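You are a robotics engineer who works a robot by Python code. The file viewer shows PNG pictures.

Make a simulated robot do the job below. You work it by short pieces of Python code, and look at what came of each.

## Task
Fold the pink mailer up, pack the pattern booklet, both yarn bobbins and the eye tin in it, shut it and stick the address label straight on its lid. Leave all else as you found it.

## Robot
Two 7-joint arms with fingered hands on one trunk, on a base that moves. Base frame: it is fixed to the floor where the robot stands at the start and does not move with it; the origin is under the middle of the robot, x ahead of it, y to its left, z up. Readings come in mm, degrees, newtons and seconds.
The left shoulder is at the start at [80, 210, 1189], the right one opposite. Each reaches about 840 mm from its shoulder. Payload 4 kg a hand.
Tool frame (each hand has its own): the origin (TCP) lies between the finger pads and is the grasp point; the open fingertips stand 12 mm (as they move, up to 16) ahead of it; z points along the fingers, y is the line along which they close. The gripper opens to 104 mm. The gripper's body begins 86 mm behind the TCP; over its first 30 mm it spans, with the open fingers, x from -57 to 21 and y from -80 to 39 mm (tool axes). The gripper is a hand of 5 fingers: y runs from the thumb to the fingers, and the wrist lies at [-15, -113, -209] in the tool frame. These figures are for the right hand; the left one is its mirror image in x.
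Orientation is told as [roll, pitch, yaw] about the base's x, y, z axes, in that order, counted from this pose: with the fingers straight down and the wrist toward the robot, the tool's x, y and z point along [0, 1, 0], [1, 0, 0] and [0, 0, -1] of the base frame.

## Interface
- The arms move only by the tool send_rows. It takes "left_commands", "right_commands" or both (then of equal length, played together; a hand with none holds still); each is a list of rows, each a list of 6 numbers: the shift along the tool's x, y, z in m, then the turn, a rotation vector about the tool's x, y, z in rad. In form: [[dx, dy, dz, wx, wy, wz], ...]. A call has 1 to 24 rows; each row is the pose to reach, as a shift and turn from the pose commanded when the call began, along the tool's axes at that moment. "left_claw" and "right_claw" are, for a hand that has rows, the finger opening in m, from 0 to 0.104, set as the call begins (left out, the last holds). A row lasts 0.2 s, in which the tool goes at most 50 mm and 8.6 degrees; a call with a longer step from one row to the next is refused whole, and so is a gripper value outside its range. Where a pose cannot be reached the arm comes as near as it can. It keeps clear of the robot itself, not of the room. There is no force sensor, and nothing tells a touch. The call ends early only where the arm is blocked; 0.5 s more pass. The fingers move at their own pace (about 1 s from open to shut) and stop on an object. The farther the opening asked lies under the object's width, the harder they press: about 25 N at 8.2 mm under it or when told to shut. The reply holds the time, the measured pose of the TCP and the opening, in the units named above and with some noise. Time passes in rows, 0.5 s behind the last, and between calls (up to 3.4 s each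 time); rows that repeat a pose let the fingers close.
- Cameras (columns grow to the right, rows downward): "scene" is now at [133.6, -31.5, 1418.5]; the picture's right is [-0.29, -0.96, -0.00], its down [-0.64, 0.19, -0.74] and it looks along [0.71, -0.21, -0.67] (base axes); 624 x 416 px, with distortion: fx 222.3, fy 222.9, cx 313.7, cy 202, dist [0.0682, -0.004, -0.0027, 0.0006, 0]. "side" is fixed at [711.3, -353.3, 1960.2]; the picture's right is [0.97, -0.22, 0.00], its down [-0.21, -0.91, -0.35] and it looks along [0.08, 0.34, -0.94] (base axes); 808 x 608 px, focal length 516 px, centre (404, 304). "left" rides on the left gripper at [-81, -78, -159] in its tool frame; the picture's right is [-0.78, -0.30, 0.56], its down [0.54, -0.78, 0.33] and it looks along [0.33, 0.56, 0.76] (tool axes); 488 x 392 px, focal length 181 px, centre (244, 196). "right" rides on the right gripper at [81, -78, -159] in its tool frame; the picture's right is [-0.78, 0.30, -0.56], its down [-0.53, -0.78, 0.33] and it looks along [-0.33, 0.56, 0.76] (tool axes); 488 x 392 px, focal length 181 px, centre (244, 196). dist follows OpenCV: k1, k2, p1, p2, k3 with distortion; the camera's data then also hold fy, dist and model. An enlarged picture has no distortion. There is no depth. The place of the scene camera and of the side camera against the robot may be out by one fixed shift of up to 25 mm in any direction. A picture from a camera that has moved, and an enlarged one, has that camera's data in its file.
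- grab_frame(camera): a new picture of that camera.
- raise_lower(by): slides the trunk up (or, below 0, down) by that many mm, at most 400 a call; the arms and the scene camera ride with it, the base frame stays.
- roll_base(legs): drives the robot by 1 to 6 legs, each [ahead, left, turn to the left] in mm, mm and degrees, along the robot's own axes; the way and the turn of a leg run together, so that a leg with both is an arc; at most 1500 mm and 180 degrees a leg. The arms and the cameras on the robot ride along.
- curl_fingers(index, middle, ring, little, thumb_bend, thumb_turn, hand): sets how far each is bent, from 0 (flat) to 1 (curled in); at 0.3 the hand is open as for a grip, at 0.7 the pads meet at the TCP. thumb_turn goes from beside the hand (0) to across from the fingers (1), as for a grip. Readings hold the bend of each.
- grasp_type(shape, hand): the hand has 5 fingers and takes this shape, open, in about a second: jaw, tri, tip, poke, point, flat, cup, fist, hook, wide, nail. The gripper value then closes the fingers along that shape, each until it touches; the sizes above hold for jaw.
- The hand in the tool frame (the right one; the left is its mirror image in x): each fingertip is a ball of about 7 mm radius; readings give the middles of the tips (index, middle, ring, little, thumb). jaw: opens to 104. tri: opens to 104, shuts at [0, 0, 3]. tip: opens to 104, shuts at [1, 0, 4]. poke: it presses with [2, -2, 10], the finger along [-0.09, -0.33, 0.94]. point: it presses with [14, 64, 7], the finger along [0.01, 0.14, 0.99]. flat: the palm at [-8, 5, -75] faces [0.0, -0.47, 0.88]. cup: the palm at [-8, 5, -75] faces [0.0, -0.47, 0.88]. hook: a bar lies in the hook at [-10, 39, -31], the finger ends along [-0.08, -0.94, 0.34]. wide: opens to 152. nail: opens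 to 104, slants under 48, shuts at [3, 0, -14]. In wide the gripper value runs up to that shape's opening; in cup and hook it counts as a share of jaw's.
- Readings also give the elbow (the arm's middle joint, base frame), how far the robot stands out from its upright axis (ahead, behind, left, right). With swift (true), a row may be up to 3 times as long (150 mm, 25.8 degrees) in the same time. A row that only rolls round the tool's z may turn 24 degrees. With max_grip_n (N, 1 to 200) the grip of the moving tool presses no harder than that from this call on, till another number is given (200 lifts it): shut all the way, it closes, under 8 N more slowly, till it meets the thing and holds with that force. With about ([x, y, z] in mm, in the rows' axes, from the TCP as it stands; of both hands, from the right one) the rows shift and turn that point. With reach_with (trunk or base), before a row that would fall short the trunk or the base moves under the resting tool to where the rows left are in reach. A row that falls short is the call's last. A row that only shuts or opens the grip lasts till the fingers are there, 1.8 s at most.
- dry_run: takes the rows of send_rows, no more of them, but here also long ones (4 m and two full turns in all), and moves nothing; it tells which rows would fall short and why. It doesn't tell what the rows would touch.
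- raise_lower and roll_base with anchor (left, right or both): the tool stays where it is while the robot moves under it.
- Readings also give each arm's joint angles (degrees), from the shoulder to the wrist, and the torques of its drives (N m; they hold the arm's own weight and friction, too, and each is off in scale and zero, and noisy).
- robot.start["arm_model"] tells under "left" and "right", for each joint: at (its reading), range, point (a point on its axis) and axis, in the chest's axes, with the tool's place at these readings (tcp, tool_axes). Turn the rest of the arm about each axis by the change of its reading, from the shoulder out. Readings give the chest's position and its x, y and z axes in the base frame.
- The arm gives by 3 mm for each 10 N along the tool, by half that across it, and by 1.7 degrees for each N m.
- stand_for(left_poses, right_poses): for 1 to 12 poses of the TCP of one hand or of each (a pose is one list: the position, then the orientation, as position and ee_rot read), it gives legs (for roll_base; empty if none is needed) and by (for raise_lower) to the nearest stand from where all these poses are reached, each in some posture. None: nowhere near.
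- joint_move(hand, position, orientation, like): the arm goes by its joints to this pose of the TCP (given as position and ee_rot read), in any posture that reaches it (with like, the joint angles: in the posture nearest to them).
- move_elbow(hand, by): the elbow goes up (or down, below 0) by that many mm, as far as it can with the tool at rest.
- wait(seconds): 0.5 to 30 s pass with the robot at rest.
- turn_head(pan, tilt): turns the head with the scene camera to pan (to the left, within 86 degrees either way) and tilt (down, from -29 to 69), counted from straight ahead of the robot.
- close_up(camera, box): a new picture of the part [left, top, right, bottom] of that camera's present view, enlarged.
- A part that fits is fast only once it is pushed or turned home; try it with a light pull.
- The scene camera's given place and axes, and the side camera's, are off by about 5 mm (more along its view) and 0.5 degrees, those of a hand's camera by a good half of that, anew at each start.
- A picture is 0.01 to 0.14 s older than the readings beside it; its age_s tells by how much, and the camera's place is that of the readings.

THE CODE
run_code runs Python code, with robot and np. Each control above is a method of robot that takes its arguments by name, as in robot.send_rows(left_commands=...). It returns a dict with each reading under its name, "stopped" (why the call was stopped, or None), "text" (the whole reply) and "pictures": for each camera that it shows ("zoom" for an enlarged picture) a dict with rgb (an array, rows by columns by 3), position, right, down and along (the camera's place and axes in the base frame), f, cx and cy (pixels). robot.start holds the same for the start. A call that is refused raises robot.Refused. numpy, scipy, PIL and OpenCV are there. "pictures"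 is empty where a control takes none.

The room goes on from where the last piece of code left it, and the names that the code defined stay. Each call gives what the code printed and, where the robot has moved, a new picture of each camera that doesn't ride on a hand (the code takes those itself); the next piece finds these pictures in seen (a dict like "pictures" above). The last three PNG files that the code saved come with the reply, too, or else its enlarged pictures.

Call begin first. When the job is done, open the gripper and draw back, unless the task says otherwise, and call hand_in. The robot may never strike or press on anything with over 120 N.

Request:
begin()

```text
The code runs in /workdir/runs/start0.
time_s: 0.0
left_position: [427.9, -2.7, 965.4]
left_ee_rot: [0.0, 0.1, 0.0]
left_grip_width: 103.8
left_shape: jaw
left_bend: [0.3, 0.3, 0.3, 0.3, 0.3, 0.97]
left_fingertips: [[-6.1, 57.7, 3.5], [10.7, 59.3, 3.9], [28.2, 59.7, 0.1], [44.0, 57.3, -19.4], [1.2, -59.1, 1.6]]
left_joint angles: [-35.3, 31.8, -6.2, 111.4, -21.9, -112.3, 27.3]
left_joint torques: [-0.45, 10.18, -0.89, 3.63, -0.42, 0.7, 0.0]
left_elbow: [193.9, 129.2, 924.5]
right_position: [429.9, -329.3, 974.7]
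right_ee_rot: [0.2, 0.1, 0.0]
right_grip_width: 103.8
right_shape: jaw
right_bend: [0.3, 0.3, 0.3, 0.3, 0.3, 0.97]
right_fingertips: [[6.0, 57.8, 3.1], [-10.6, 59.3, 4.1], [-27.9, 59.0, -0.1], [-42.5, 57.9, -19.0], [-0.1, -58.9, 1.8]]
right_joint angles: [22.3, 29.9, 8.3, 119.1, 15.3, -115.2, -20.0]
right_joint torques: [0.04, 11.94, 0.18, 3.22, 0.44, 0.56, 0.02]
right_elbow: [203.0, -259.6, 919.2]
trunk travel left (down, up): [-564.0, 276.0]
robot x, y, heading: [3.4, -1.9, 0.0]
stands out: [507.0, 270.0, 299.0, 391.0]
chest position: [1.5, -1.2, 1189.9]
chest axes: [[1.0, 0.0, -0.0021], [0.0, 1.0, 0.0009], [0.0021, -0.0009, 1.0]]
head pan, tilt: [-16.7, 41.9]
at 0 s; pictures: scene, side
```

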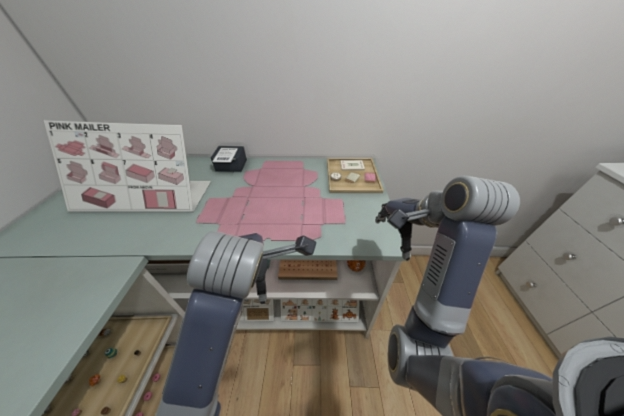

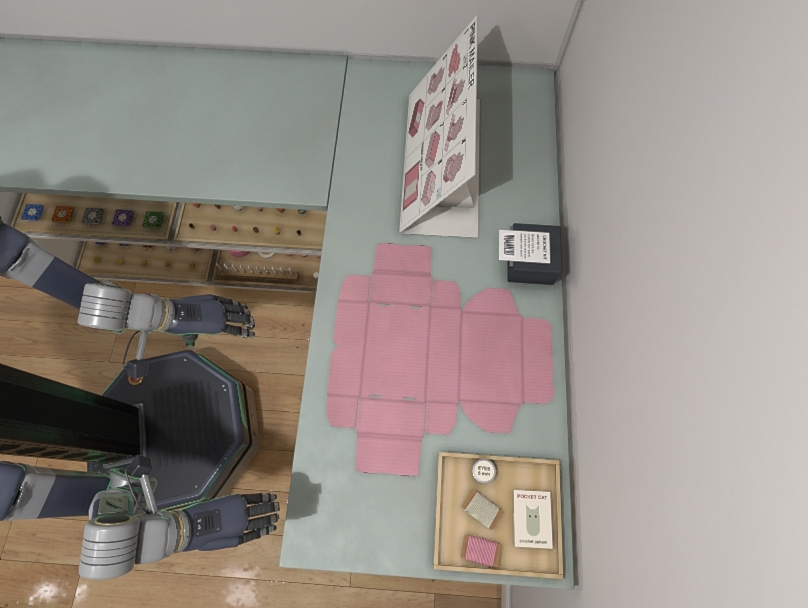

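```python
from PIL import Image
import cv2
def save(p,name,scale=1):
    im=Image.fromarray(p['rgb'] if isinstance(p,dict) else p)
    if scale!=1: im=im.resize((int(im.width*scale),int(im.height*scale)),Image.LANCZOS)
    im.save(name)
r=robot.close_up(camera='scene',box=[40,110,200,220]); print(r['text']); save(r['pictures']['zoom'],'card.png')
r=robot.close_up(camera='side',box=[310,220,580,490]); print(r['text']); save(r['pictures']['zoom'],'blank.png')
r=robot.close_up(camera='side',box=[420,440,580,590]); print(r['text']); save(r['pictures']['zoom'],'tray.png')
print({k:v for k,v in r['pictures']['zoom'].items() if k!='rgb'})
print(robot.start.keys())
print(robot.start['arm_model'])
```

```text
3.88 times; it has an f, cx and cy of its own
2.25 times; it has an f, cx and cy of its own
4.05 times; it has an f, cx and cy of its own
{'position': array([ 711.3, -353.3, 1960.2]), 'right': array([ 0.9746, -0.2239,  0.    ]), 'down': array([-0.21  , -0.9141, -0.3468]), 'along': array([ 0.0776,  0.338 , -0.9379]), 'f': 2089.6, 'cx': 14.9, 'cy': -551.3, 'age_s': 0.017}
dict_keys(['stopped', 'text', 'time_s', 'left_position', 'left_ee_rot', 'left_grip_width', 'left_shape', 'left_bend', 'left_fingertips', 'left_joint angles', 'left_joint torques', 'left_elbow', 'right_position', 'right_ee_rot', 'right_grip_width', 'right_shape', 'right_bend', 'right_fingertips', 'right_joint angles', 'right_joint torques', 'right_elbow', 'trunk travel left (down, up)', 'robot x, y, heading', 'stands out', 'chest position', 'chest axes', 'head pan, tilt', 'pictures', 'arm_model'])
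{'left': {'at': [-35.28, 31.79, -6.15, 111.42, -21.94, -112.27, 27.32], 'range': [[-107.0, 107.0], [-66.0, 124.0], [-147.0, 147.0], [2.0, 147.0], [-164.0, 164.0], [-115.0, 115.0], [-172.0, 172.0]], 'point': [[77.3, 211.1, 70.1], [77.4, 211.1, 0.1], [116.3, 183.6, -76.3], [194.5, 131.1, -265.1], [222.8, 100.2, -176.4], [309.6, 13.7, -13.3], [351.9, 13.7, -69.1]], 'axis': [[-0.0021, 0.0009, 1.0], [-0.5775, -0.8164, -0.0005], [-0.432, 0.305, 0.8487], [-0.6484, -0.7591, -0.0572], [-0.4258, 0.424, -0.7993], [-0.3656, -0.8887, -0.2766], [-0.6045, 0.0008, 0.7966]], 'slides': [False, False, False, False, False, False, False], 'tcp': [423.8, -1.5, -222.1], 'tool_axes': [[0.0, 1.0, -0.001], [1.0, 0.0, 0.0033], [0.0033, -0.001, -1.0]]}, 'right': {'at': [22.34, 29.88, 8.32, 119.09, 15.32, -115.23, -20.02], 'range': [[-107.0, 107.0], [-66.0, 124.0], [-147.0, 147.0], [2.0, 147.0], [-164.0, 164.0], [-115.0, 115.0], [-172.0, 172.0]], 'point': [[77.3, -208.9, 70.5], [77.4, -208.9, 0.5], [119.1, -226.0, -77.5], [201.5, -256.8, -269.2], [226.5, -278.7, -177.0], [312.1, -341.7, -2.9], [354.4, -341.7, -58.6]], 'axis': [[0.0021, -0.0009, -1.0], [-0.38, -0.925, 0.0], [0.4626, -0.1901, -0.8659], [-0.4919, -0.8676, -0.0723], [0.4196, -0.309, 0.8535], [-0.2729, -0.9397, -0.2061], [0.6043, -0.0007, -0.7968]], 'slides': [False, False, False, False, False, False, False], 'tcp': [426.2, -326.9, -211.7], 'tool_axes': [[0.0002, 1.0, -0.0008], [1.0, -0.0002, 0.0031], [0.0031, -0.0008, -1.0]]}}
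at 0 s; pictures: card.png, blank.png, tray.png
```

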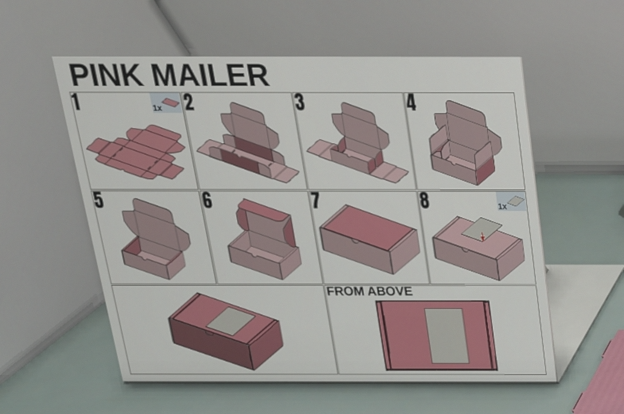

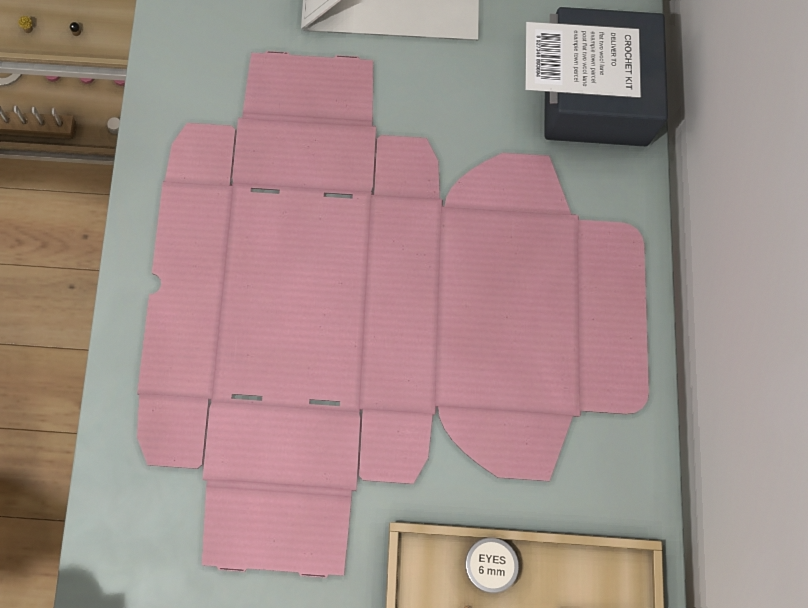

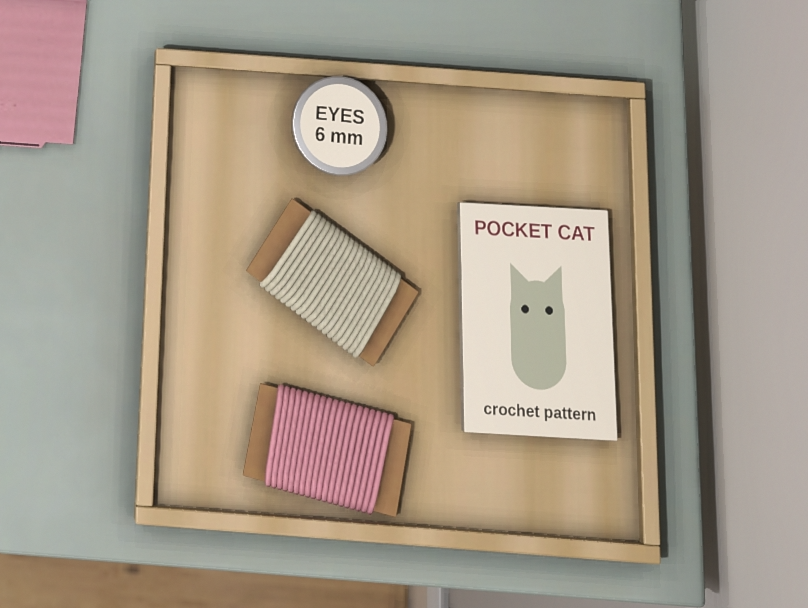

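```python
for i,b in enumerate([[52,130,122,185],[115,130,185,185],[55,175,190,215]]):
    r=robot.close_up(camera='scene',box=b); print(r['text']); save(r['pictures']['zoom'],f'card{i}.png',1.5)
```

```text
7.84 times; it has an f, cx and cy of its own
7.69 times; it has an f, cx and cy of its own
5.20 times; it has an f, cx and cy of its own
at 0 s; pictures: card0.png, card1.png, card2.png
```

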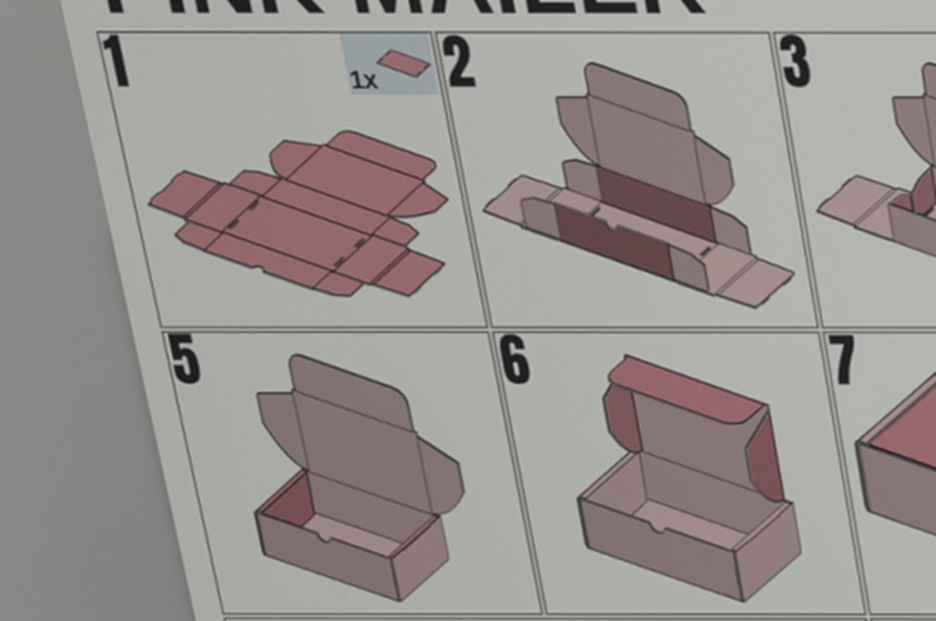

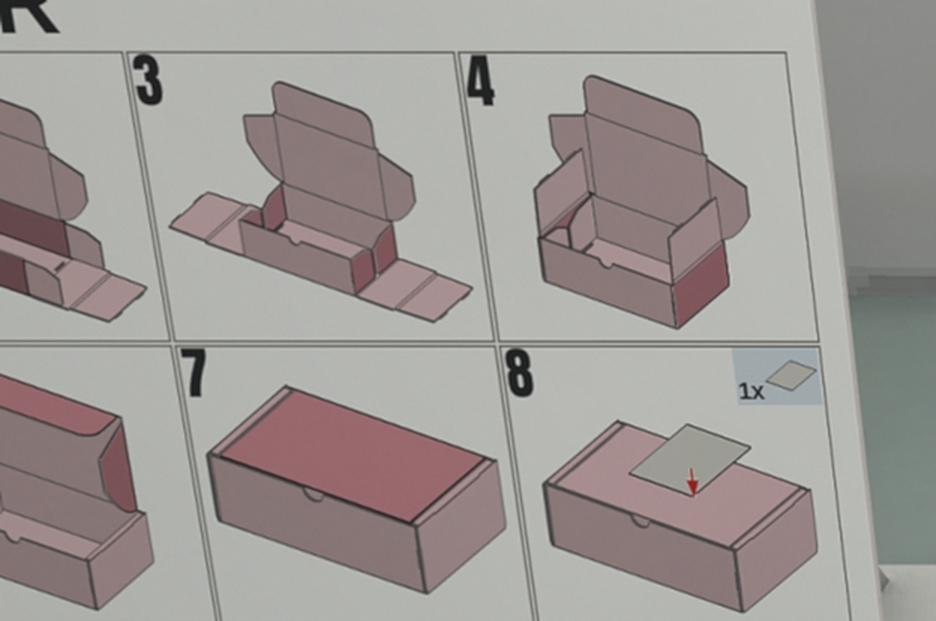

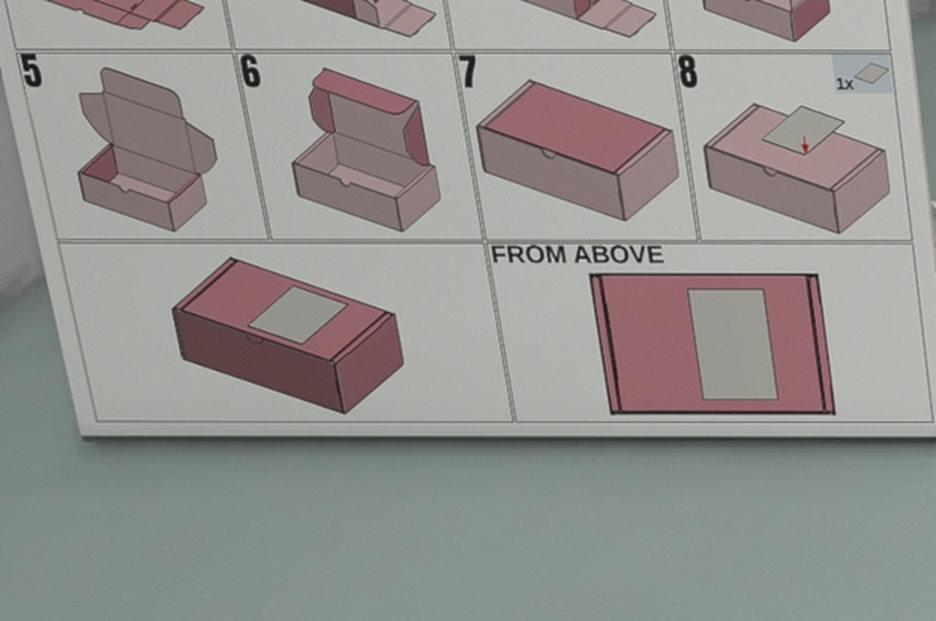

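```python
from scipy.spatial.transform import Rotation as Rot
np.set_printoptions(precision=1,suppress=True,linewidth=150)
def ray(p,u,v):
    if 'dist' in p and p.get('dist') is not None:
        K=np.array([[p['f'],0,p['cx']],[0,p.get('fy',p['f']),p['cy']],[0,0,1]])
        x,y=cv2.undistortPoints(np.array([[[u,v]]],float),K,np.array(p['dist'],float))[0,0]
    else:
        x=(u-p['cx'])/p['f']; y=(v-p['cy'])/p['f']
    d=np.array(p['along'])+x*np.array(p['right'])+y*np.array(p['down'])
    return np.array(p['position'],float),d/np.linalg.norm(d)
def onz(p,u,v,z):
    o,d=ray(p,u,v); return o+d*(z-o[2])/d[2]
def tri(*obs):
    A=np.zeros((3,3));b=np.zeros(3);rs=[]
    for p,u,v in obs:
        o,d=ray(p,u,v); M=np.eye(3)-np.outer(d,d); A+=M;b+=M@o;rs.append((o,M))
    X=np.linalg.solve(A,b)
    return X,[round(float(np.linalg.norm(M@(X-o))),1) for o,M in rs]
def proj(p,X):
    X=np.atleast_2d(X)-np.array(p['position'])
    c=np.stack([X@np.array(p['right']),X@np.array(p['down']),X@np.array(p['along'])],1)
    if 'dist' in p and p.get('dist') is not None:
        K=np.array([[p['f'],0,p['cx']],[0,p.get('fy',p['f']),p['cy']],[0,0,1]])
        return cv2.projectPoints(c,np.zeros(3),np.zeros(3),K,np.array(p['dist'],float))[0][:,0]
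    return np.stack([p['cx']+p['f']*c[:,0]/c[:,2],p['cy']+p['f']*c[:,1]/c[:,2]],1)
def zoom(cam,box,name=None,scale=1):
    p=robot.close_up(camera=cam,box=[int(b) for b in box])['pictures']['zoom']
    if name: save(p,name,scale)
    return p
def grab(cam,name=None,scale=1):
    p=robot.grab_frame(camera=cam)['pictures'][cam]
    if name: save(p,name,scale)
    return p
zs=zoom('scene',[190,140,390,260],'a.png')
zd=zoom('side',[310,220,580,490],'b.png')
print({k:v for k,v in robot.start['pictures']['scene'].items() if k!='rgb'})
pl=grab('left');pr=grab('right')
save(np.hstack([pl['rgb'],pr['rgb']]),'c.png',1.5)
print({k:v for k,v in pl.items() if k!='rgb'})
```

```text
{'position': array([ 133.6,  -31.5, 1418.5]), 'right': array([-0.3, -1. , -0. ]), 'down': array([-0.6,  0.2, -0.7]), 'along': array([ 0.7, -0.2, -0.7]), 'f': 222.3, 'cx': 313.7, 'cy': 202.0, 'fy': 222.9, 'dist': array([ 0.1, -0. , -0. ,  0. ,  0. ]), 'model': 'radial', 'age_s': 0.03}
{'position': array([ 348.7,  -84.1, 1124.3]), 'right': array([-0.3, -0.8, -0.6]), 'down': array([-0.8,  0.5, -0.3]), 'along': array([ 0.6,  0.3, -0.8]), 'f': 180.7, 'cx': 244.0, 'cy': 196.0, 'age_s': 0.039}
at 0 s; pictures: a.png, b.png, c.png
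```

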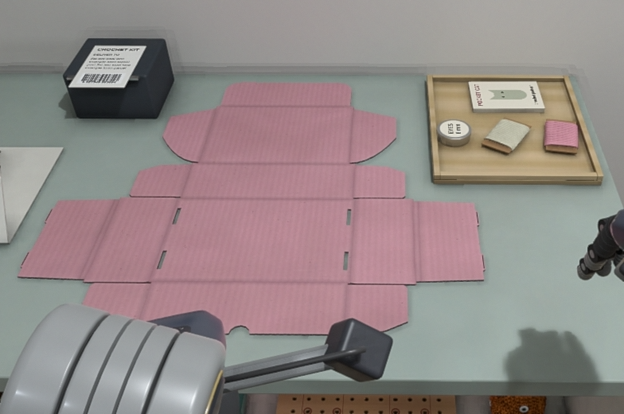

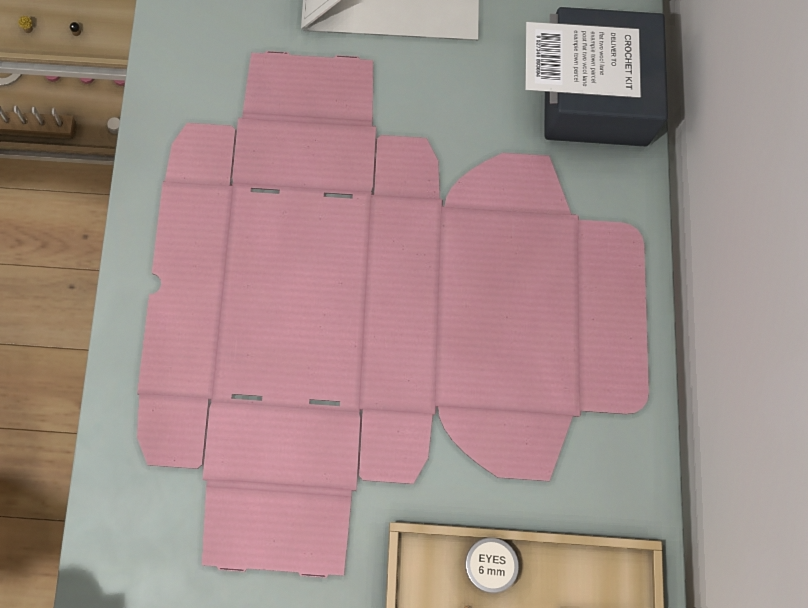

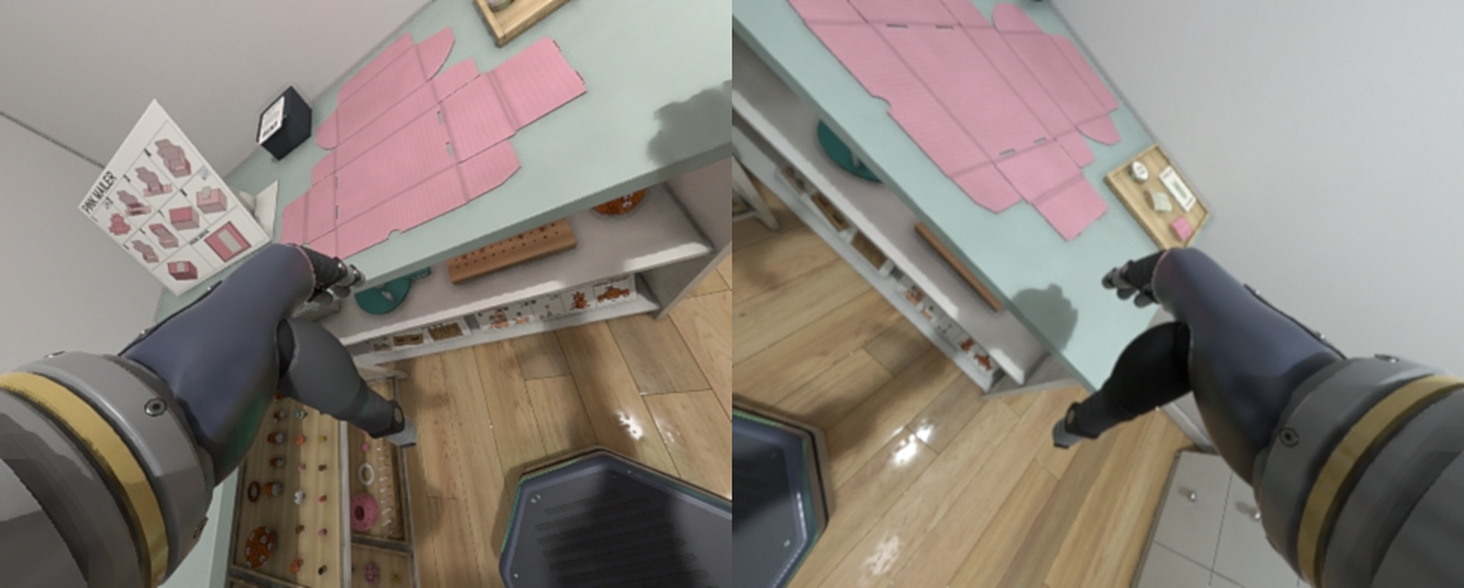

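```python
np.set_printoptions(precision=2,suppress=True,linewidth=150)
S={'LF':((265,191),(161.5,260)),'LB':((338,195.5),(176.5,216)),'RF':((247,397.5),(346.5,261)),'RB':((324,402.5),(348.5,217))}
for k,(a,b) in S.items(): print(k,tri((zd,*a),(zs,*b)))
zl=zoom('left',[180,10,400,180],'a.png',2)
zr=zoom('right',[40,0,270,170],'b.png',2)
print(zl['rgb'].shape,zr['rgb'].shape)
```

```text
LF (array([755.95,  56.72, 832.46]), [5.1, 5.1])
LB (array([828.16,  34.45, 832.95]), [5.4, 5.4])
RF (array([ 693.03, -148.16,  832.15]), [5.5, 5.5])
RB (array([ 764.88, -169.5 ,  832.76]), [5.2, 5.2])
(392, 488, 3) (392, 488, 3)
at 0 s; pictures: a.png, b.png
```

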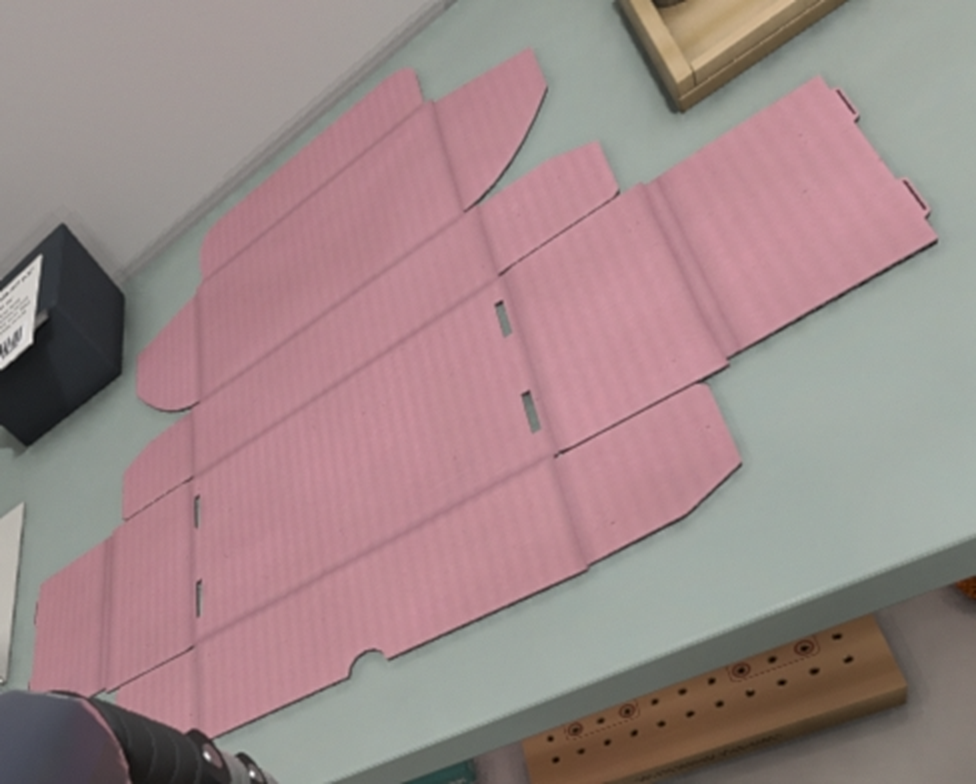

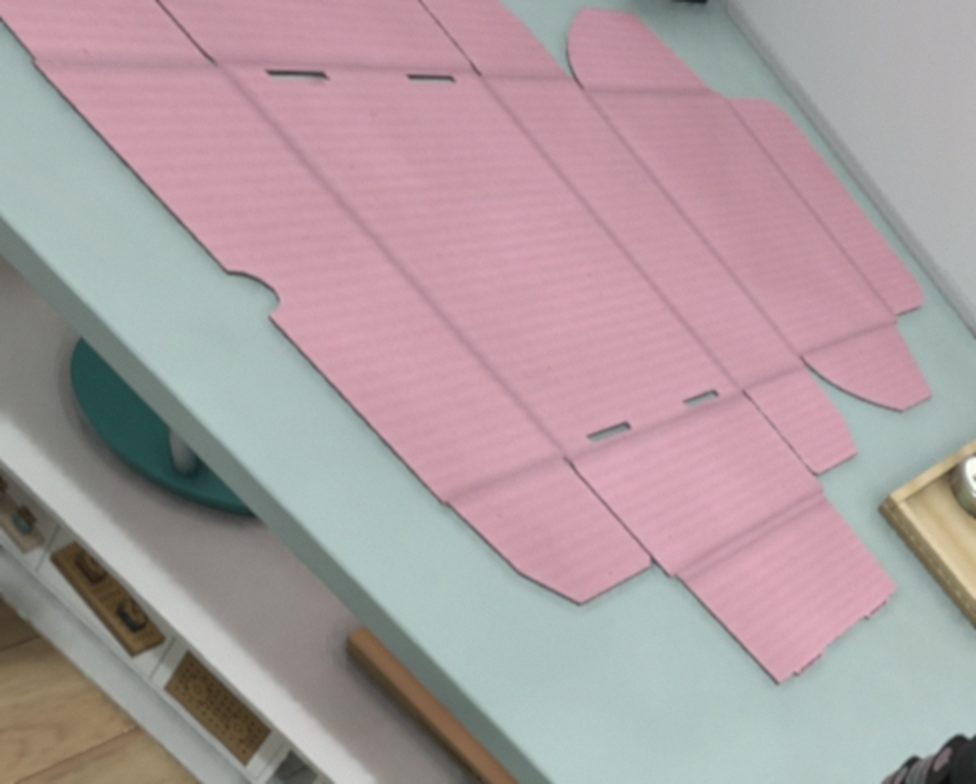

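```python
H={'LF':((199,598),(297,76)),'LB':((197,511),(431,79)),'RF':((530.5,411.5),(609,432)),'RB':((503,319),(701,398.5))}
for k,(a,b) in H.items():
    a=np.array(a)/2;b=np.array(b)/2
    print(k,tri((zl,*a),(zr,*b)), tri((zl,*a),(zr,*b),(zd,*S[k][0])),tri((zl,*a),(zr,*b),(zs,*S[k][1])))
print(tri((zl,937/2,240/2),(zr,779/2,683/2)),tri((zl,741/2,463/2),(zr,581/2,602/2)),tri((zl,820/2,76/2),(zr,897/2,592/2)))
```

```text
LF (array([777.25,  49.79, 806.94]), [2.0, 2.0]) (array([761.46,  50.36, 819.82]), [5.4, 10.8, 15.8]) (array([786.47,  54.99, 800.28]), [2.8, 2.5, 1.4])
LB (array([851.39,  26.92, 807.87]), [2.1, 2.1]) (array([833.54,  28.19, 820.6 ]), [5.2, 10.9, 15.6]) (array([860.8 ,  31.12, 802.06]), [2.8, 2.5, 1.4])
RF (array([ 709.7 , -162.15,  811.41]), [1.7, 1.7]) (array([ 694.56, -155.51,  826.16]), [3.1, 10.6, 13.4]) (array([ 714.43, -160.81,  807.01]), [3.0, 1.6, 2.6])
RB (array([ 785.12, -184.44,  810.46]), [1.7, 1.7]) (array([ 766.25, -176.91,  825.66]), [2.9, 10.7, 13.4]) (array([ 790.9 , -183.32,  806.09]), [3.0, 1.7, 2.7])
(array([ 633.97, -307.11,  813.76]), [1.4, 1.4]) (array([ 601.35, -205.04,  812.28]), [0.8, 0.8]) (array([ 765.14, -348.37,  810.2 ]), [2.6, 2.6])
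at 0 s; pictures: none, as the robot has not moved
```

```python
import time
from scipy.optimize import least_squares
pts={ 'LF':dict(side=(265,191),scene=(161.5,260),left=(199/2,598/2),right=(297/2,76/2)),
'LB':dict(side=(338,195.5),scene=(176.5,216),left=(197/2,511/2),right=(431/2,79/2)),
'RF':dict(side=(247,397.5),scene=(346.5,261),left=(530.5/2,411.5/2),right=(609/2,432/2)),
'RB':dict(side=(324,402.5),scene=(348.5,217),left=(503/2,319/2),right=(701/2,398.5/2)),
'wRF':dict(side=(202,565),scene=(484,280),left=(937/2,240/2),right=(779/2,683/2)),
'wRB':dict(side=(345.5,575.5),scene=(475.5,203),left=(820/2,76/2),right=(897/2,592/2)),
'eRF':dict(side=(146,465),scene=(408,322),left=(741/2,463/2),right=(581/2,602/2)),
'wLF':dict(side=(250.5,52),scene=(18,277),left=(30/2,690/2)),
'wLB':dict(side=(373,59),scene=(56,200),left=(42/2,583/2)),
'lidR':dict(side=(552,480),scene=(397,117),left=(531/2,49/2),right=(931/2,395/2)),
}
cams={'side':zd,'scene':zs,'left':zl,'right':zr}
def adj(p,x):
    q=dict(p); Rm=Rot.from_rotvec(np.radians(x[3:6])).as_matrix()
    q['position']=np.array(p['position'])+x[:3]
    for k in('right','down','along'): q[k]=Rm@np.array(p[k])
    return q
names=list(pts)
def res(x):
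    sh=x[0:3]; z=x[3]; c={k:x[4+6*i:10+6*i].copy() for i,k in enumerate(cams)}
    r=list(sh/14)
    for k in cams:
        s=(5,0.5) if k in('side','scene') else (2.5,0.3)
        r+=list(c[k][:3]/s[0])+list(c[k][3:]/s[1])
        if k in('side','scene'): c[k][:3]+=sh
    for j,n in enumerate(names):
        X=np.r_[x[28+2*j:30+2*j],z]
        for k,uv in pts[n].items(): r+=list((proj(adj(cams[k],c[k]),X)[0]-uv)/0.8)
    return np.array(r)
x0=np.r_[0,0,0,807,np.zeros(24),np.concatenate([onz(zd,*pts[n]['side'],830)[:2] for n in names])]
sol=least_squares(res,x0); x=sol.x
print(x[:4]);print(x[4:28].reshape(4,6));print(np.abs(sol.fun).max()); 
cov=np.linalg.inv(sol.jac.T@sol.jac);print('sd z',cov[3,3]**.5)
for j,n in enumerate(names): print(n,x[28+2*j:30+2*j])
side_corr=x[4:10].copy(); side_corr[:3]+=x[:3]
P={n:x[28+2*j:30+2*j] for j,n in enumerate(names)}
d=P['wLF']-P['wRF']+P['wLB']-P['wRB']; print(np.degrees(np.arctan2(d[1],d[0]))-90)
```

```text
[ 10.1  -11.79  -8.17 816.25]
[[-1.68 -0.12  3.31 -0.51 -0.23 -0.32]
 [ 2.97 -1.38 -4.35  0.09 -0.13  0.24]
 [-1.13 -0.17 -1.11 -0.3  -0.22  0.12]
 [ 0.8   0.55  1.37  0.05 -0.34 -0.1 ]]
12.329552843748885
sd z 3.789776947852122
LF [771.33  43.73]
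LB [844.89  21.7 ]
RF [ 708.68 -162.95]
RB [ 781.75 -184.81]
wRF [ 635.09 -307.06]
wRB [ 763.   -346.68]
eRF [ 601.16 -204.89]
wLF [795.47 200.25]
wLB [919.19 166.17]
lidR [ 976.81 -306.43]
-17.239695973343643
at 0 s; pictures: none, as the robot has not moved
```

```python
sol=least_squares(res,x,loss='soft_l1'); x=sol.x
print(x[:4]);print(x[4:28].reshape(4,6));print(np.round(sol.fun[27:],1))
side_corr=x[4:10].copy(); side_corr[:3]+=x[:3]
ZT=x[3]
TH=np.radians(-17.0)
def Rz(a): return Rot.from_euler('z',a,degrees=True).as_matrix()
RW=Rz(-17.0)
def w2b(p): return np.asarray(p,float)@RW.T
def b2w(p): return np.asarray(p,float)@RW
from PIL import ImageDraw
def rect(p,xr,yr,z,s=2,name=None,grid=50):
    # top view: up=+Xw, left=+Yw
    H_=int((xr[1]-xr[0])*s);W_=int((yr[1]-yr[0])*s)
    vv,uu=np.mgrid[0:H_,0:W_]
    Pw=np.stack([xr[1]-vv/s,yr[1]-uu/s,np.full(vv.shape,z,float)],-1).reshape(-1,3)
    uv=proj(p,w2b(Pw)).reshape(H_,W_,2).astype(np.float32)
    im=Image.fromarray(cv2.remap(p['rgb'],uv[...,0],uv[...,1],cv2.INTER_CUBIC))
    if grid:
        d=ImageDraw.Draw(im,'RGBA')
        for X in range(int(np.ceil(xr[0]/grid))*grid,int(xr[1])+1,grid):
            v=(xr[1]-X)*s; d.line([(0,v),(W_,v)],fill=(0,0,255,60)); d.text((2,v),str(X),fill=(0,0,160,255))
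        for Y in range(int(np.ceil(yr[0]/grid))*grid,int(yr[1])+1,grid):
            u=(yr[1]-Y)*s; d.line([(u,0),(u,H_)],fill=(0,0,255,60)); d.text((u+2,2),str(Y),fill=(0,0,160,255))
    if name: im.save(name)
    return im
rect(adj(zd,side_corr),(580,1220),(-180,560),ZT,1.6,'a.png')
full=grab('side')
rect(adj(full,side_corr),(-200,1300),(-500,1300),ZT,0.6,'b.png',100)
```

```text
[  8.86 -13.36  -8.27 816.93]
[[-0.31 -1.7   1.26 -0.27 -0.13 -0.02]
 [ 1.31  0.38 -2.36 -0.01 -0.03  0.47]
 [ 0.1  -0.57 -1.11  0.04 -0.15 -0.06]
 [-0.34  0.92  1.43  0.11 -0.29  0.01]]
[-0.6 -0.5  0.1  0.   0.7 -0.7  0.2 -0.5 -0.1 -0.6 -0.2  0.   0.8 -0.3  0.1  0.2 -0.  -0.2 -0.6  0.1  0.3 -0.   0.3  0.1  0.8 -0.3  0.4  0.2  0.4
  0.3 -0.5  0.1 -0.1  0.3  0.6  0.1 -0.5  0.2  0.1 -0.  -0.7  0.9 -0.6 -0.4  0.   0.1  0.3 -2.   0.9  0.   0.3  0.4 -0.3 -0.2 -0.7  0.7  0.4  1.5
 -0.3 -0.5 -0.4 20.2 -0.1 -0.4  1.3  0.2 -0.9 -0.  -0.3  0.  -1.3 -0.2  0.1 -0.6  0.1  0.2]
at 0 s; pictures: a.png, b.png
```

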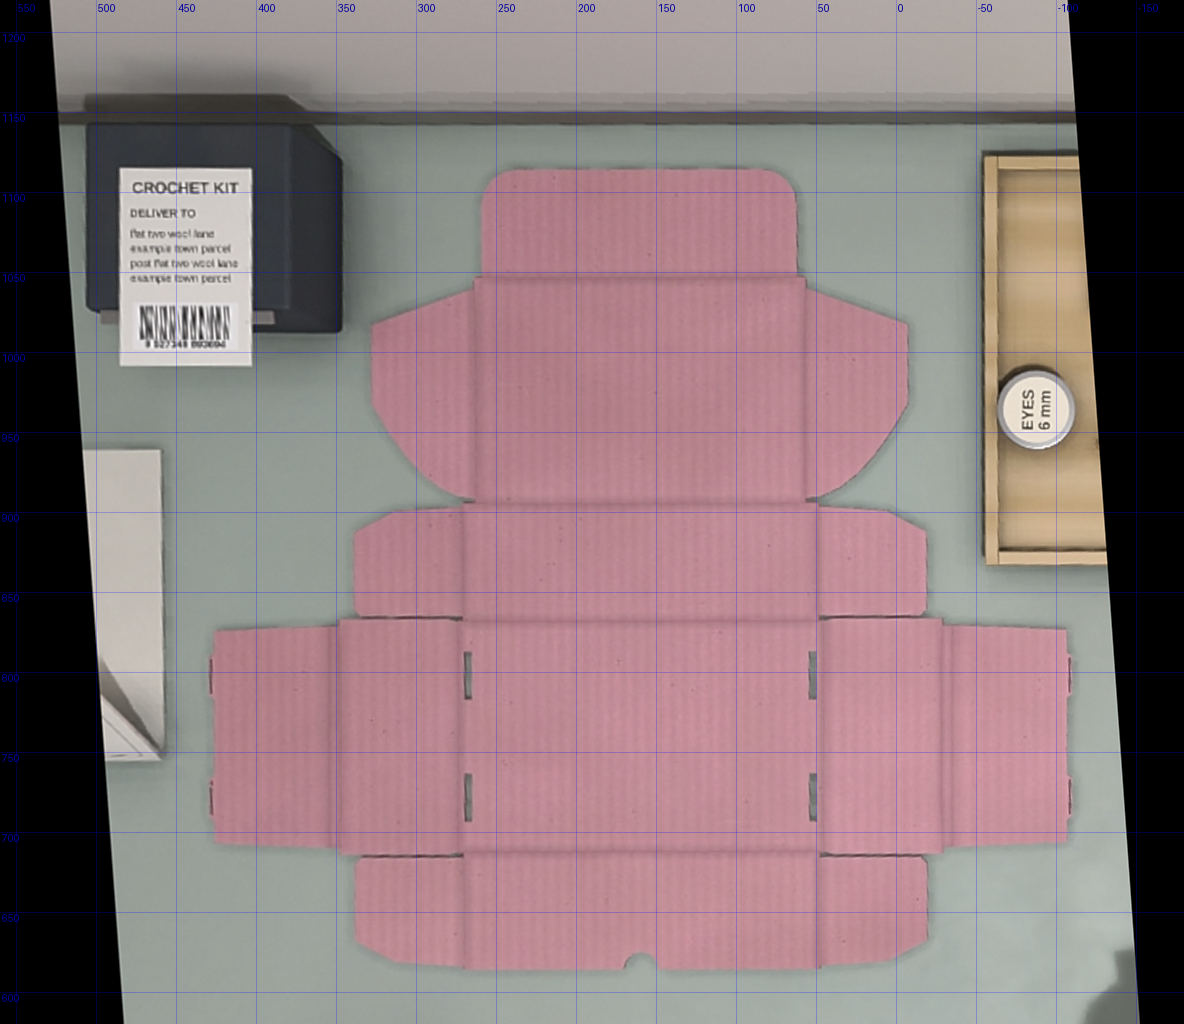

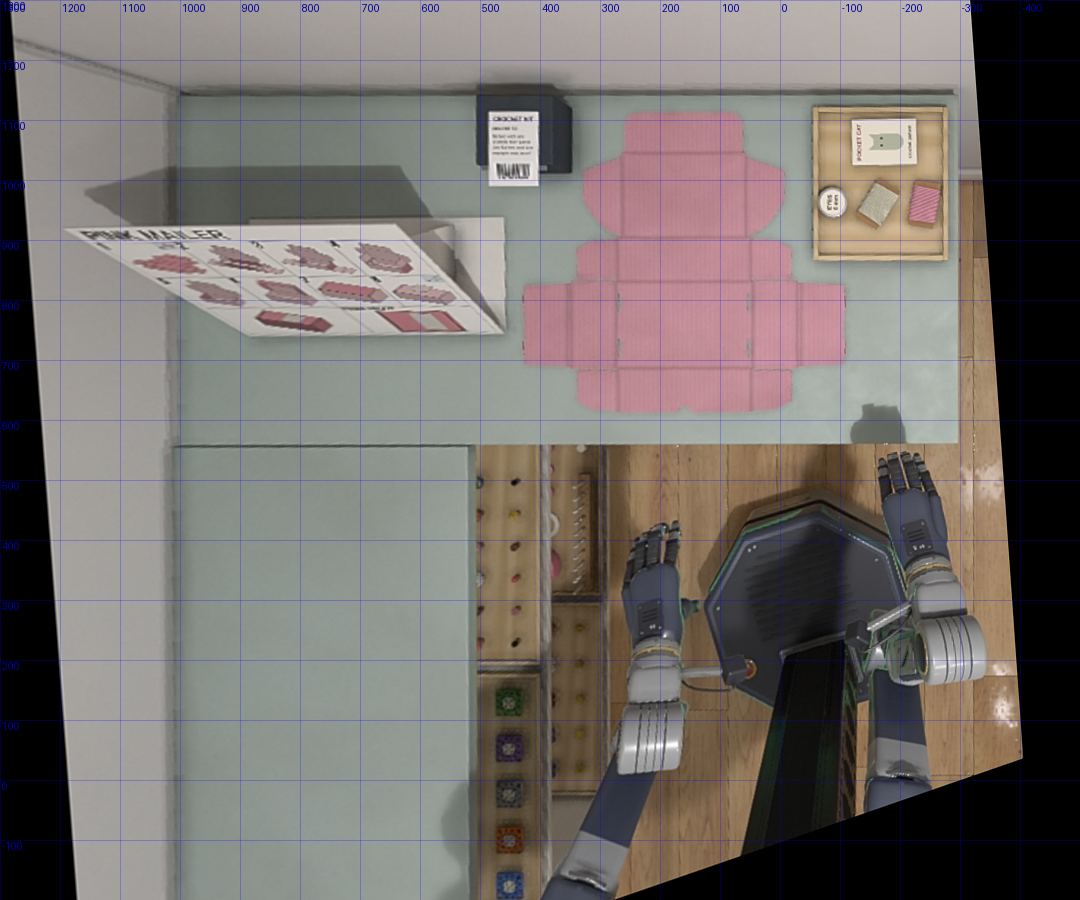

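```python
LAST=[robot.start]
def st(r=None):
    r=r or LAST[0]
    for h in('left','right'):
        print(h,'W',np.round(b2w(r[h+'_position']),1),'rot',r[h+'_ee_rot'],'grip',r[h+'_grip_width'],'q',r[h+'_joint angles'])
    print('base',r['robot x, y, heading'],'W',b2w([*r['robot x, y, heading'][:2],0])[:2],'chest z',r['chest position'][2],'stopped',r['stopped'],'t',r['time_s'])
def do(fn,**k):
    r=getattr(robot,fn)(**k); 
    if 'left_position' in r: LAST[0]=r
    return r
r=do('raise_lower',by=120); st()
t=w2b([190,160,0]); x0,y0,h0=r['robot x, y, heading']
r=do('roll_base',legs=[[0,0,-17-h0]]); st()
x0,y0,h0=r['robot x, y, heading']; d=Rz(-h0)@(t-[x0,y0,0])
r=do('roll_base',legs=[[d[0],d[1],-17-h0]]); st()
r=do('turn_head',pan=0,tilt=50); print(r['text'])
```

```text
left W [ 411.8  121.8 1084.8] rot [0.1, 0.1, 0.0] grip 103.8 q [-35.3, 32.3, -6.1, 111.3, -21.9, -112.7, 27.1]
right W [ 508.6 -188.4 1093.9] rot [0.2, 0.1, 0.0] grip 103.8 q [22.3, 30.2, 8.4, 119.1, 15.3, -115.6, -19.9]
base [3.4, -1.9, 0.0] W [ 3.81 -0.82] chest z 1306.0 stopped None t 2.0
left W [ 428.5   -3.1 1084.3] rot [0.1, 0.1, -17.1] grip 103.8 q [-35.3, 32.1, -6.1, 111.4, -22.0, -112.6, 27.2]
right W [ 430.2 -328.8 1094.5] rot [0.1, 0.1, -17.0] grip 103.8 q [22.3, 30.3, 8.3, 119.1, 15.3, -115.7, -19.9]
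base [-1.5, -1.7, -17.0] W [-0.94 -2.06] chest z 1306.0 stopped None t 3.5
left W [ 612.8  156.6 1084.6] rot [0.1, 0.1, -16.8] grip 103.8 q [-35.3, 32.2, -6.1, 111.4, -22.0, -112.7, 27.2]
right W [ 615.8 -166.8 1094.4] rot [0.2, 0.1, -16.8] grip 103.8 q [22.3, 30.3, 8.4, 119.1, 15.3, -115.8, -19.9]
base [226.9, 100.3, -16.9] W [187.66 162.26] chest z 1306.9 stopped None t 5.9
time_s: 7.1
left_position: [631.4, -29.8, 1084.4]
left_ee_rot: [0.1, 0.1, -16.8]
left_grip_width: 103.8
left_shape: jaw
left_bend: [0.3, 0.3, 0.3, 0.3, 0.3, 0.97]
left_fingertips: [[-6.1, 57.7, 3.5], [10.7, 59.3, 3.9], [28.2, 59.7, 0.1], [44.0, 57.3, -19.4], [1.2, -59.1, 1.6]]
left_joint angles: [-35.3, 32.2, -6.1, 111.4, -22.0, -112.7, 27.2]
left_joint torques: [-0.2, 10.45, -0.85, 3.53, -0.44, 0.7, -0.05]
left_elbow: [448.2, 165.7, 1042.3]
right_position: [539.7, -339.8, 1094.2]
right_ee_rot: [0.2, 0.1, -16.8]
right_grip_width: 103.8
right_shape: jaw
right_bend: [0.3, 0.3, 0.3, 0.3, 0.3, 0.97]
right_fingertips: [[6.0, 57.8, 3.1], [-10.6, 59.3, 4.1], [-27.9, 59.0, -0.1], [-42.5, 57.9, -19.0], [-0.1, -58.9, 1.8]]
right_joint angles: [22.3, 30.3, 8.4, 119.1, 15.3, -115.7, -19.9]
right_joint torques: [-0.08, 12.0, 0.12, 3.15, 0.44, 0.54, 0.03]
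right_elbow: [344.8, -208.5, 1042.0]
trunk travel left (down, up): [-682.0, 158.0]
robot x, y, heading: [226.8, 100.3, -16.9]
stands out: [507.0, 270.0, 299.0, 391.0]
chest position: [225.0, 96.6, 1306.9]
chest axes: [[0.9572, -0.2893, -0.0022], [0.2893, 0.9572, 0.0009], [0.0018, -0.0015, 1.0]]
head pan, tilt: [0.0, 50.0]
at 7 s; pictures: scene, side
```

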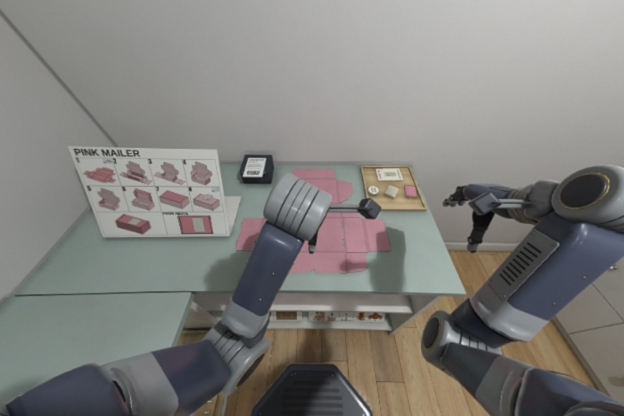

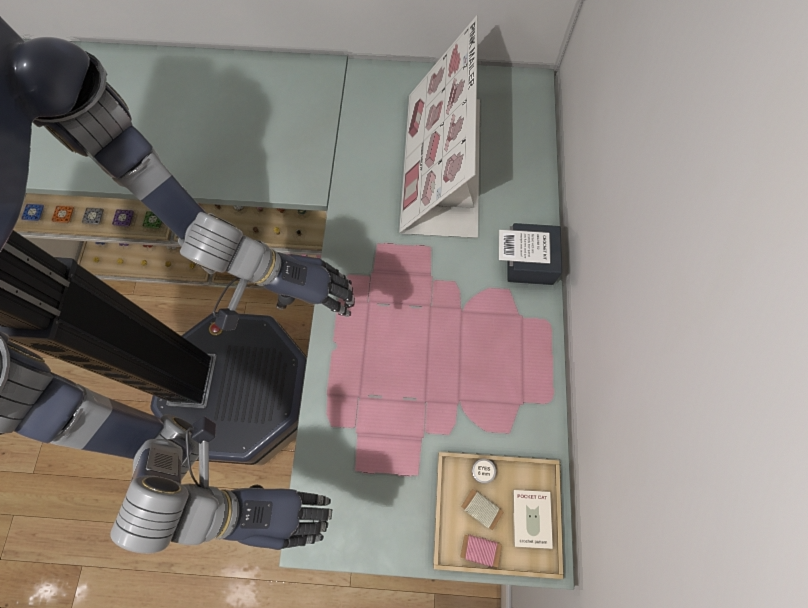

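```python
from scipy.spatial.transform import Slerp
R0=np.array([[0,1,0],[1,0,0],[0,0,-1.]]).T
def RR(roll=0,pitch=0,yaw=0): return Rot.from_euler('xyz',[roll,pitch,yaw],degrees=True).as_matrix()@R0
def rpy(R): return Rot.from_matrix(R@R0.T).as_euler('xyz',degrees=True)
def meas(h,r=None):
    r=r or LAST[0]
    return b2w(r[h+'_position']), RW.T@RR(*r[h+'_ee_rot'])
CMD={}
def sync(*hs):
    for h in hs or('left','right'): CMD[h]=meas(h)
sync()
def ang(Ra,Rb): return np.degrees(Rot.from_matrix(Ra.T@Rb).magnitude())
def interp(a,b,n):
    s=Slerp([0,1],Rot.from_matrix([a[1],b[1]]))
    return [(a[0]+(b[0]-a[0])*t,s(t).as_matrix()) for t in np.arange(1,n+1)/n]
def nsteps(a,b,mm,deg): return max(1,int(np.ceil(max(np.linalg.norm(b[0]-a[0])/mm,ang(a[1],b[1])/deg)-1e-6)))
def torows(c,poses): return [[*map(float,c[1].T@(p-c[0])/1000),*map(float,Rot.from_matrix(c[1].T@R).as_rotvec())] for p,R in poses]
def dev(h):
    p,R=meas(h); return p-CMD[h][0], np.degrees(Rot.from_matrix(R@CMD[h][1].T).as_rotvec())
def plan(W,mm,deg):
    n=max(len(w) for w in W.values()); out={h:[] for h in W}; cur={h:CMD[h] for h in W}
    for i in range(n):
        tg={}
        for h,w in W.items():
            p,R=w[min(i,len(w)-1)]; tg[h]=(np.array(p,float),cur[h][1] if R is None else R)
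        k=max(nsteps(cur[h],tg[h],mm,deg) for h in W)
        for h in W: out[h]+=interp(cur[h],tg[h],k); cur[h]=tg[h]
    return out
def go(left=None,right=None,mm=30,deg=7,quiet=False,**kw):
    W={h:(w if isinstance(w,list) else [w]) for h,w in(('left',left),('right',right)) if w is not None}
    out=plan(W,mm,deg); n=len(next(iter(out.values())))
    for i in range(0,n,24):
        a={h+'_commands':torows(CMD[h],out[h][i:i+24]) for h in W}
        r=do('send_rows',**a,**kw)
        for h in W: CMD[h]=out[h][i:i+24][-1]
        if r['stopped']:
            print('STOPPED',r['stopped']); print(r['text'][:600]); sync(*W); st(); raise RuntimeError('stopped')
    if not quiet:
        for h in W:
            d=dev(h); print(h,'at',np.round(meas(h)[0],1),'rpy',np.round(rpy(meas(h)[1]),1),'dev',np.round(d[0],1),np.round(d[1],1),'grip',r[h+'_grip_width'],'q',np.round(r[h+'_joint angles']).astype(int))
    return r
def dry(left=None,right=None):
    W={h:(w if isinstance(w,list) else [w]) for h,w in(('left',left),('right',right)) if w is not None}
    r=robot.dry_run(**{h+'_commands':torows(CMD[h],[(np.array(p,float),R) for p,R in w]) for h,w in W.items()})
    print(r['text']); return r
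def tips(h,r=None):
    r=r or LAST[0]; p,R=meas(h,r); return p+np.array(r[h+'_fingertips'])@R.T
def side(box,name=None,scale=1): return adj(zoom('side',box,name,scale),side_corr)
def boxof(p,Pw,m=10):
    uv=proj(p,w2b(Pw)); return [max(0,uv[:,0].min()-m),max(0,uv[:,1].min()-m),min(p['rgb'].shape[1],uv[:,0].max()+m),min(p['rgb'].shape[0],uv[:,1].max()+m)]
SIDE=adj(full,side_corr)
go(left=([640,310,1020],RR(0,0,0)),right=([640,10,1020],RR(0,0,0)))
r=do('grasp_type',shape='nail',hand='right')
r=go(right=CMD['right'],right_claw=0.04)
print(r['right_fingertips'],r['right_bend'])
r=do('grasp_type',shape='point',hand='left');print(r['left_fingertips'],r['left_bend'])
pl=grab('left');pr=grab('right')
save(np.hstack([pl['rgb'],pr['rgb']]),'c.png',1.5)
z=zoom('left',boxof(pl,tips('right'),35),'a.png',2)
z=zoom('right',boxof(pr,tips('left'),35),'b.png',2)
```

```text
left at [ 637.7  312.5 1022.6] rpy [0.  0.1 0.2] dev [-2.3  2.5  2.6] [-0.   0.1  0.2] grip 103.8 q [-15  15   6 118  -7 -96   6]
right at [ 640.7    9.5 1018.9] rpy [0.2 0.1 0.2] dev [ 0.7 -0.5 -1.1] [0.2 0.1 0.2] grip 103.6 q [ -2  14  -8 118  -4 -96   9]
right at [ 640.6    9.5 1018.9] rpy [0.2 0.1 0.2] dev [ 0.6 -0.5 -1.1] [0.2 0.1 0.2] grip 40.4 q [ -2  14  -8 118  -4 -96   9]
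[[2.3, 26.8, -14.1], [-9.1, -2.4, -47.4], [-24.6, -6.6, -55.3], [-35.9, -8.6, -61.6], [0.0, -27.9, -15.3]] [0.65, 0.93, 0.95, 0.96, 0.43, 1.0]
[[-13.9, 64.8, -0.5], [9.9, -7.9, -52.2], [24.9, -11.0, -57.6], [38.0, -9.8, -61.3], [-19.0, 33.3, -27.0]] [0.27, 0.96, 0.96, 0.96, 1.0, 0.58]
Traceback (most recent call last):
  File "code9", line 60, in <module>
    z=zoom('left',boxof(pl,tips('right'),35),'a.png',2)
  File "code3", line 28, in zoom
    p=robot.close_up(camera=cam,box=[int(b) for b in box])['pictures']['zoom']
      ~~~~~~~~~~~~~~^^^^^^^^^^^^^^^^^^^^^^^^^^^^^^^^^^^^^^
Refused: 614 is not a number from 0 to 488
at 14 s; pictures: scene, side, c.png
```

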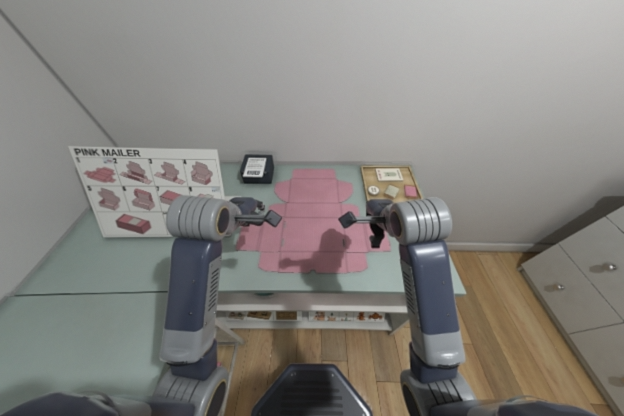

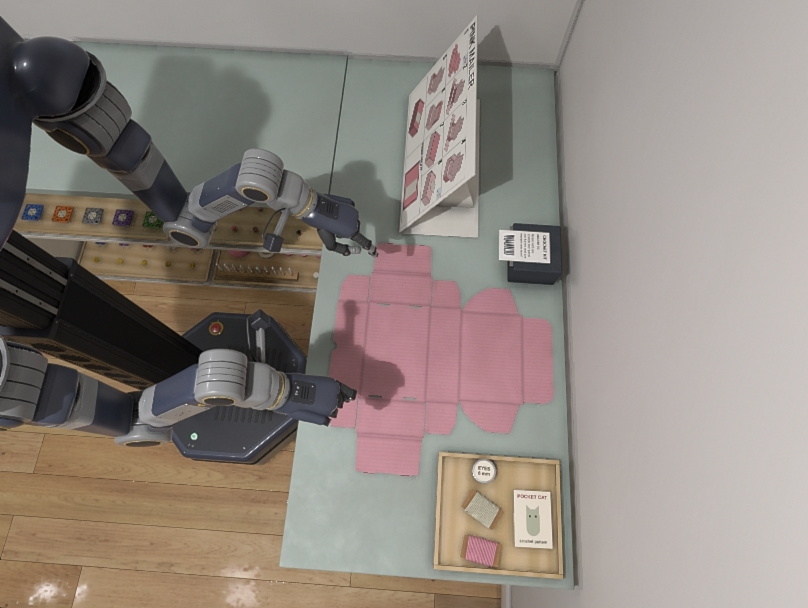

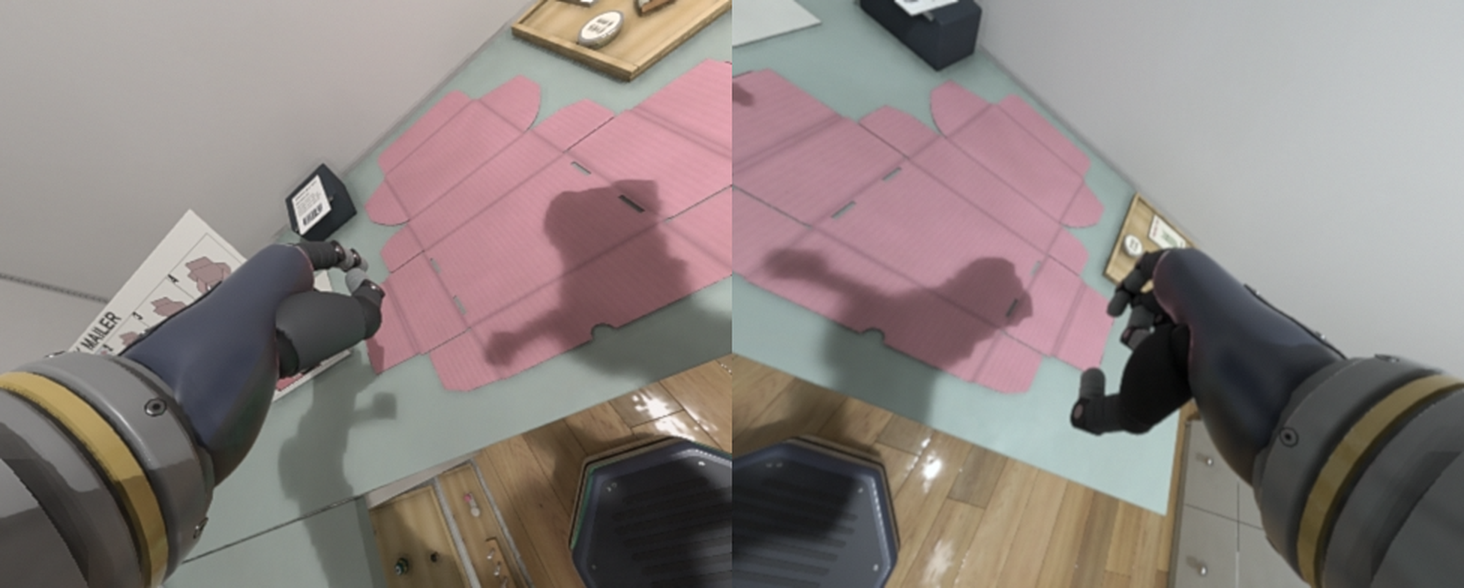

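```python
sync()
z=zoom('right',boxof(pr,tips('right'),20),'a.png',1.6)
go(left=([680,250,1020],RR(-60,0,0)),right=([680,70,1020],RR(60,0,0)))
def sidez(Pw,name=None,m=15,scale=1): return side(boxof(SIDE,np.atleast_2d(Pw),m),name,scale)
z=sidez(np.vstack([tips('left'),tips('right')]),'b.png',35)
sc=grab('scene'); z=zoom('scene',boxof(sc,np.vstack([tips('left'),tips('right')]),25),'c.png',2)
```

```text
left at [ 681.4  250.2 1019.9] rpy [-60.3  -0.1   0.1] dev [ 1.4  0.2 -0.1] [-0.3 -0.1  0.1] grip 0.1 q [ -8  10  23  97  56 -75   6]
right at [ 679.8   69.5 1022.1] rpy [59.6  0.1 -0.4] dev [-0.2 -0.5  2.1] [-0.4  0.1 -0.4] grip 40.5 q [  5   9   8  99  56 -74   8]
at 16 s; pictures: scene, side, a.png, b.png, c.png
```

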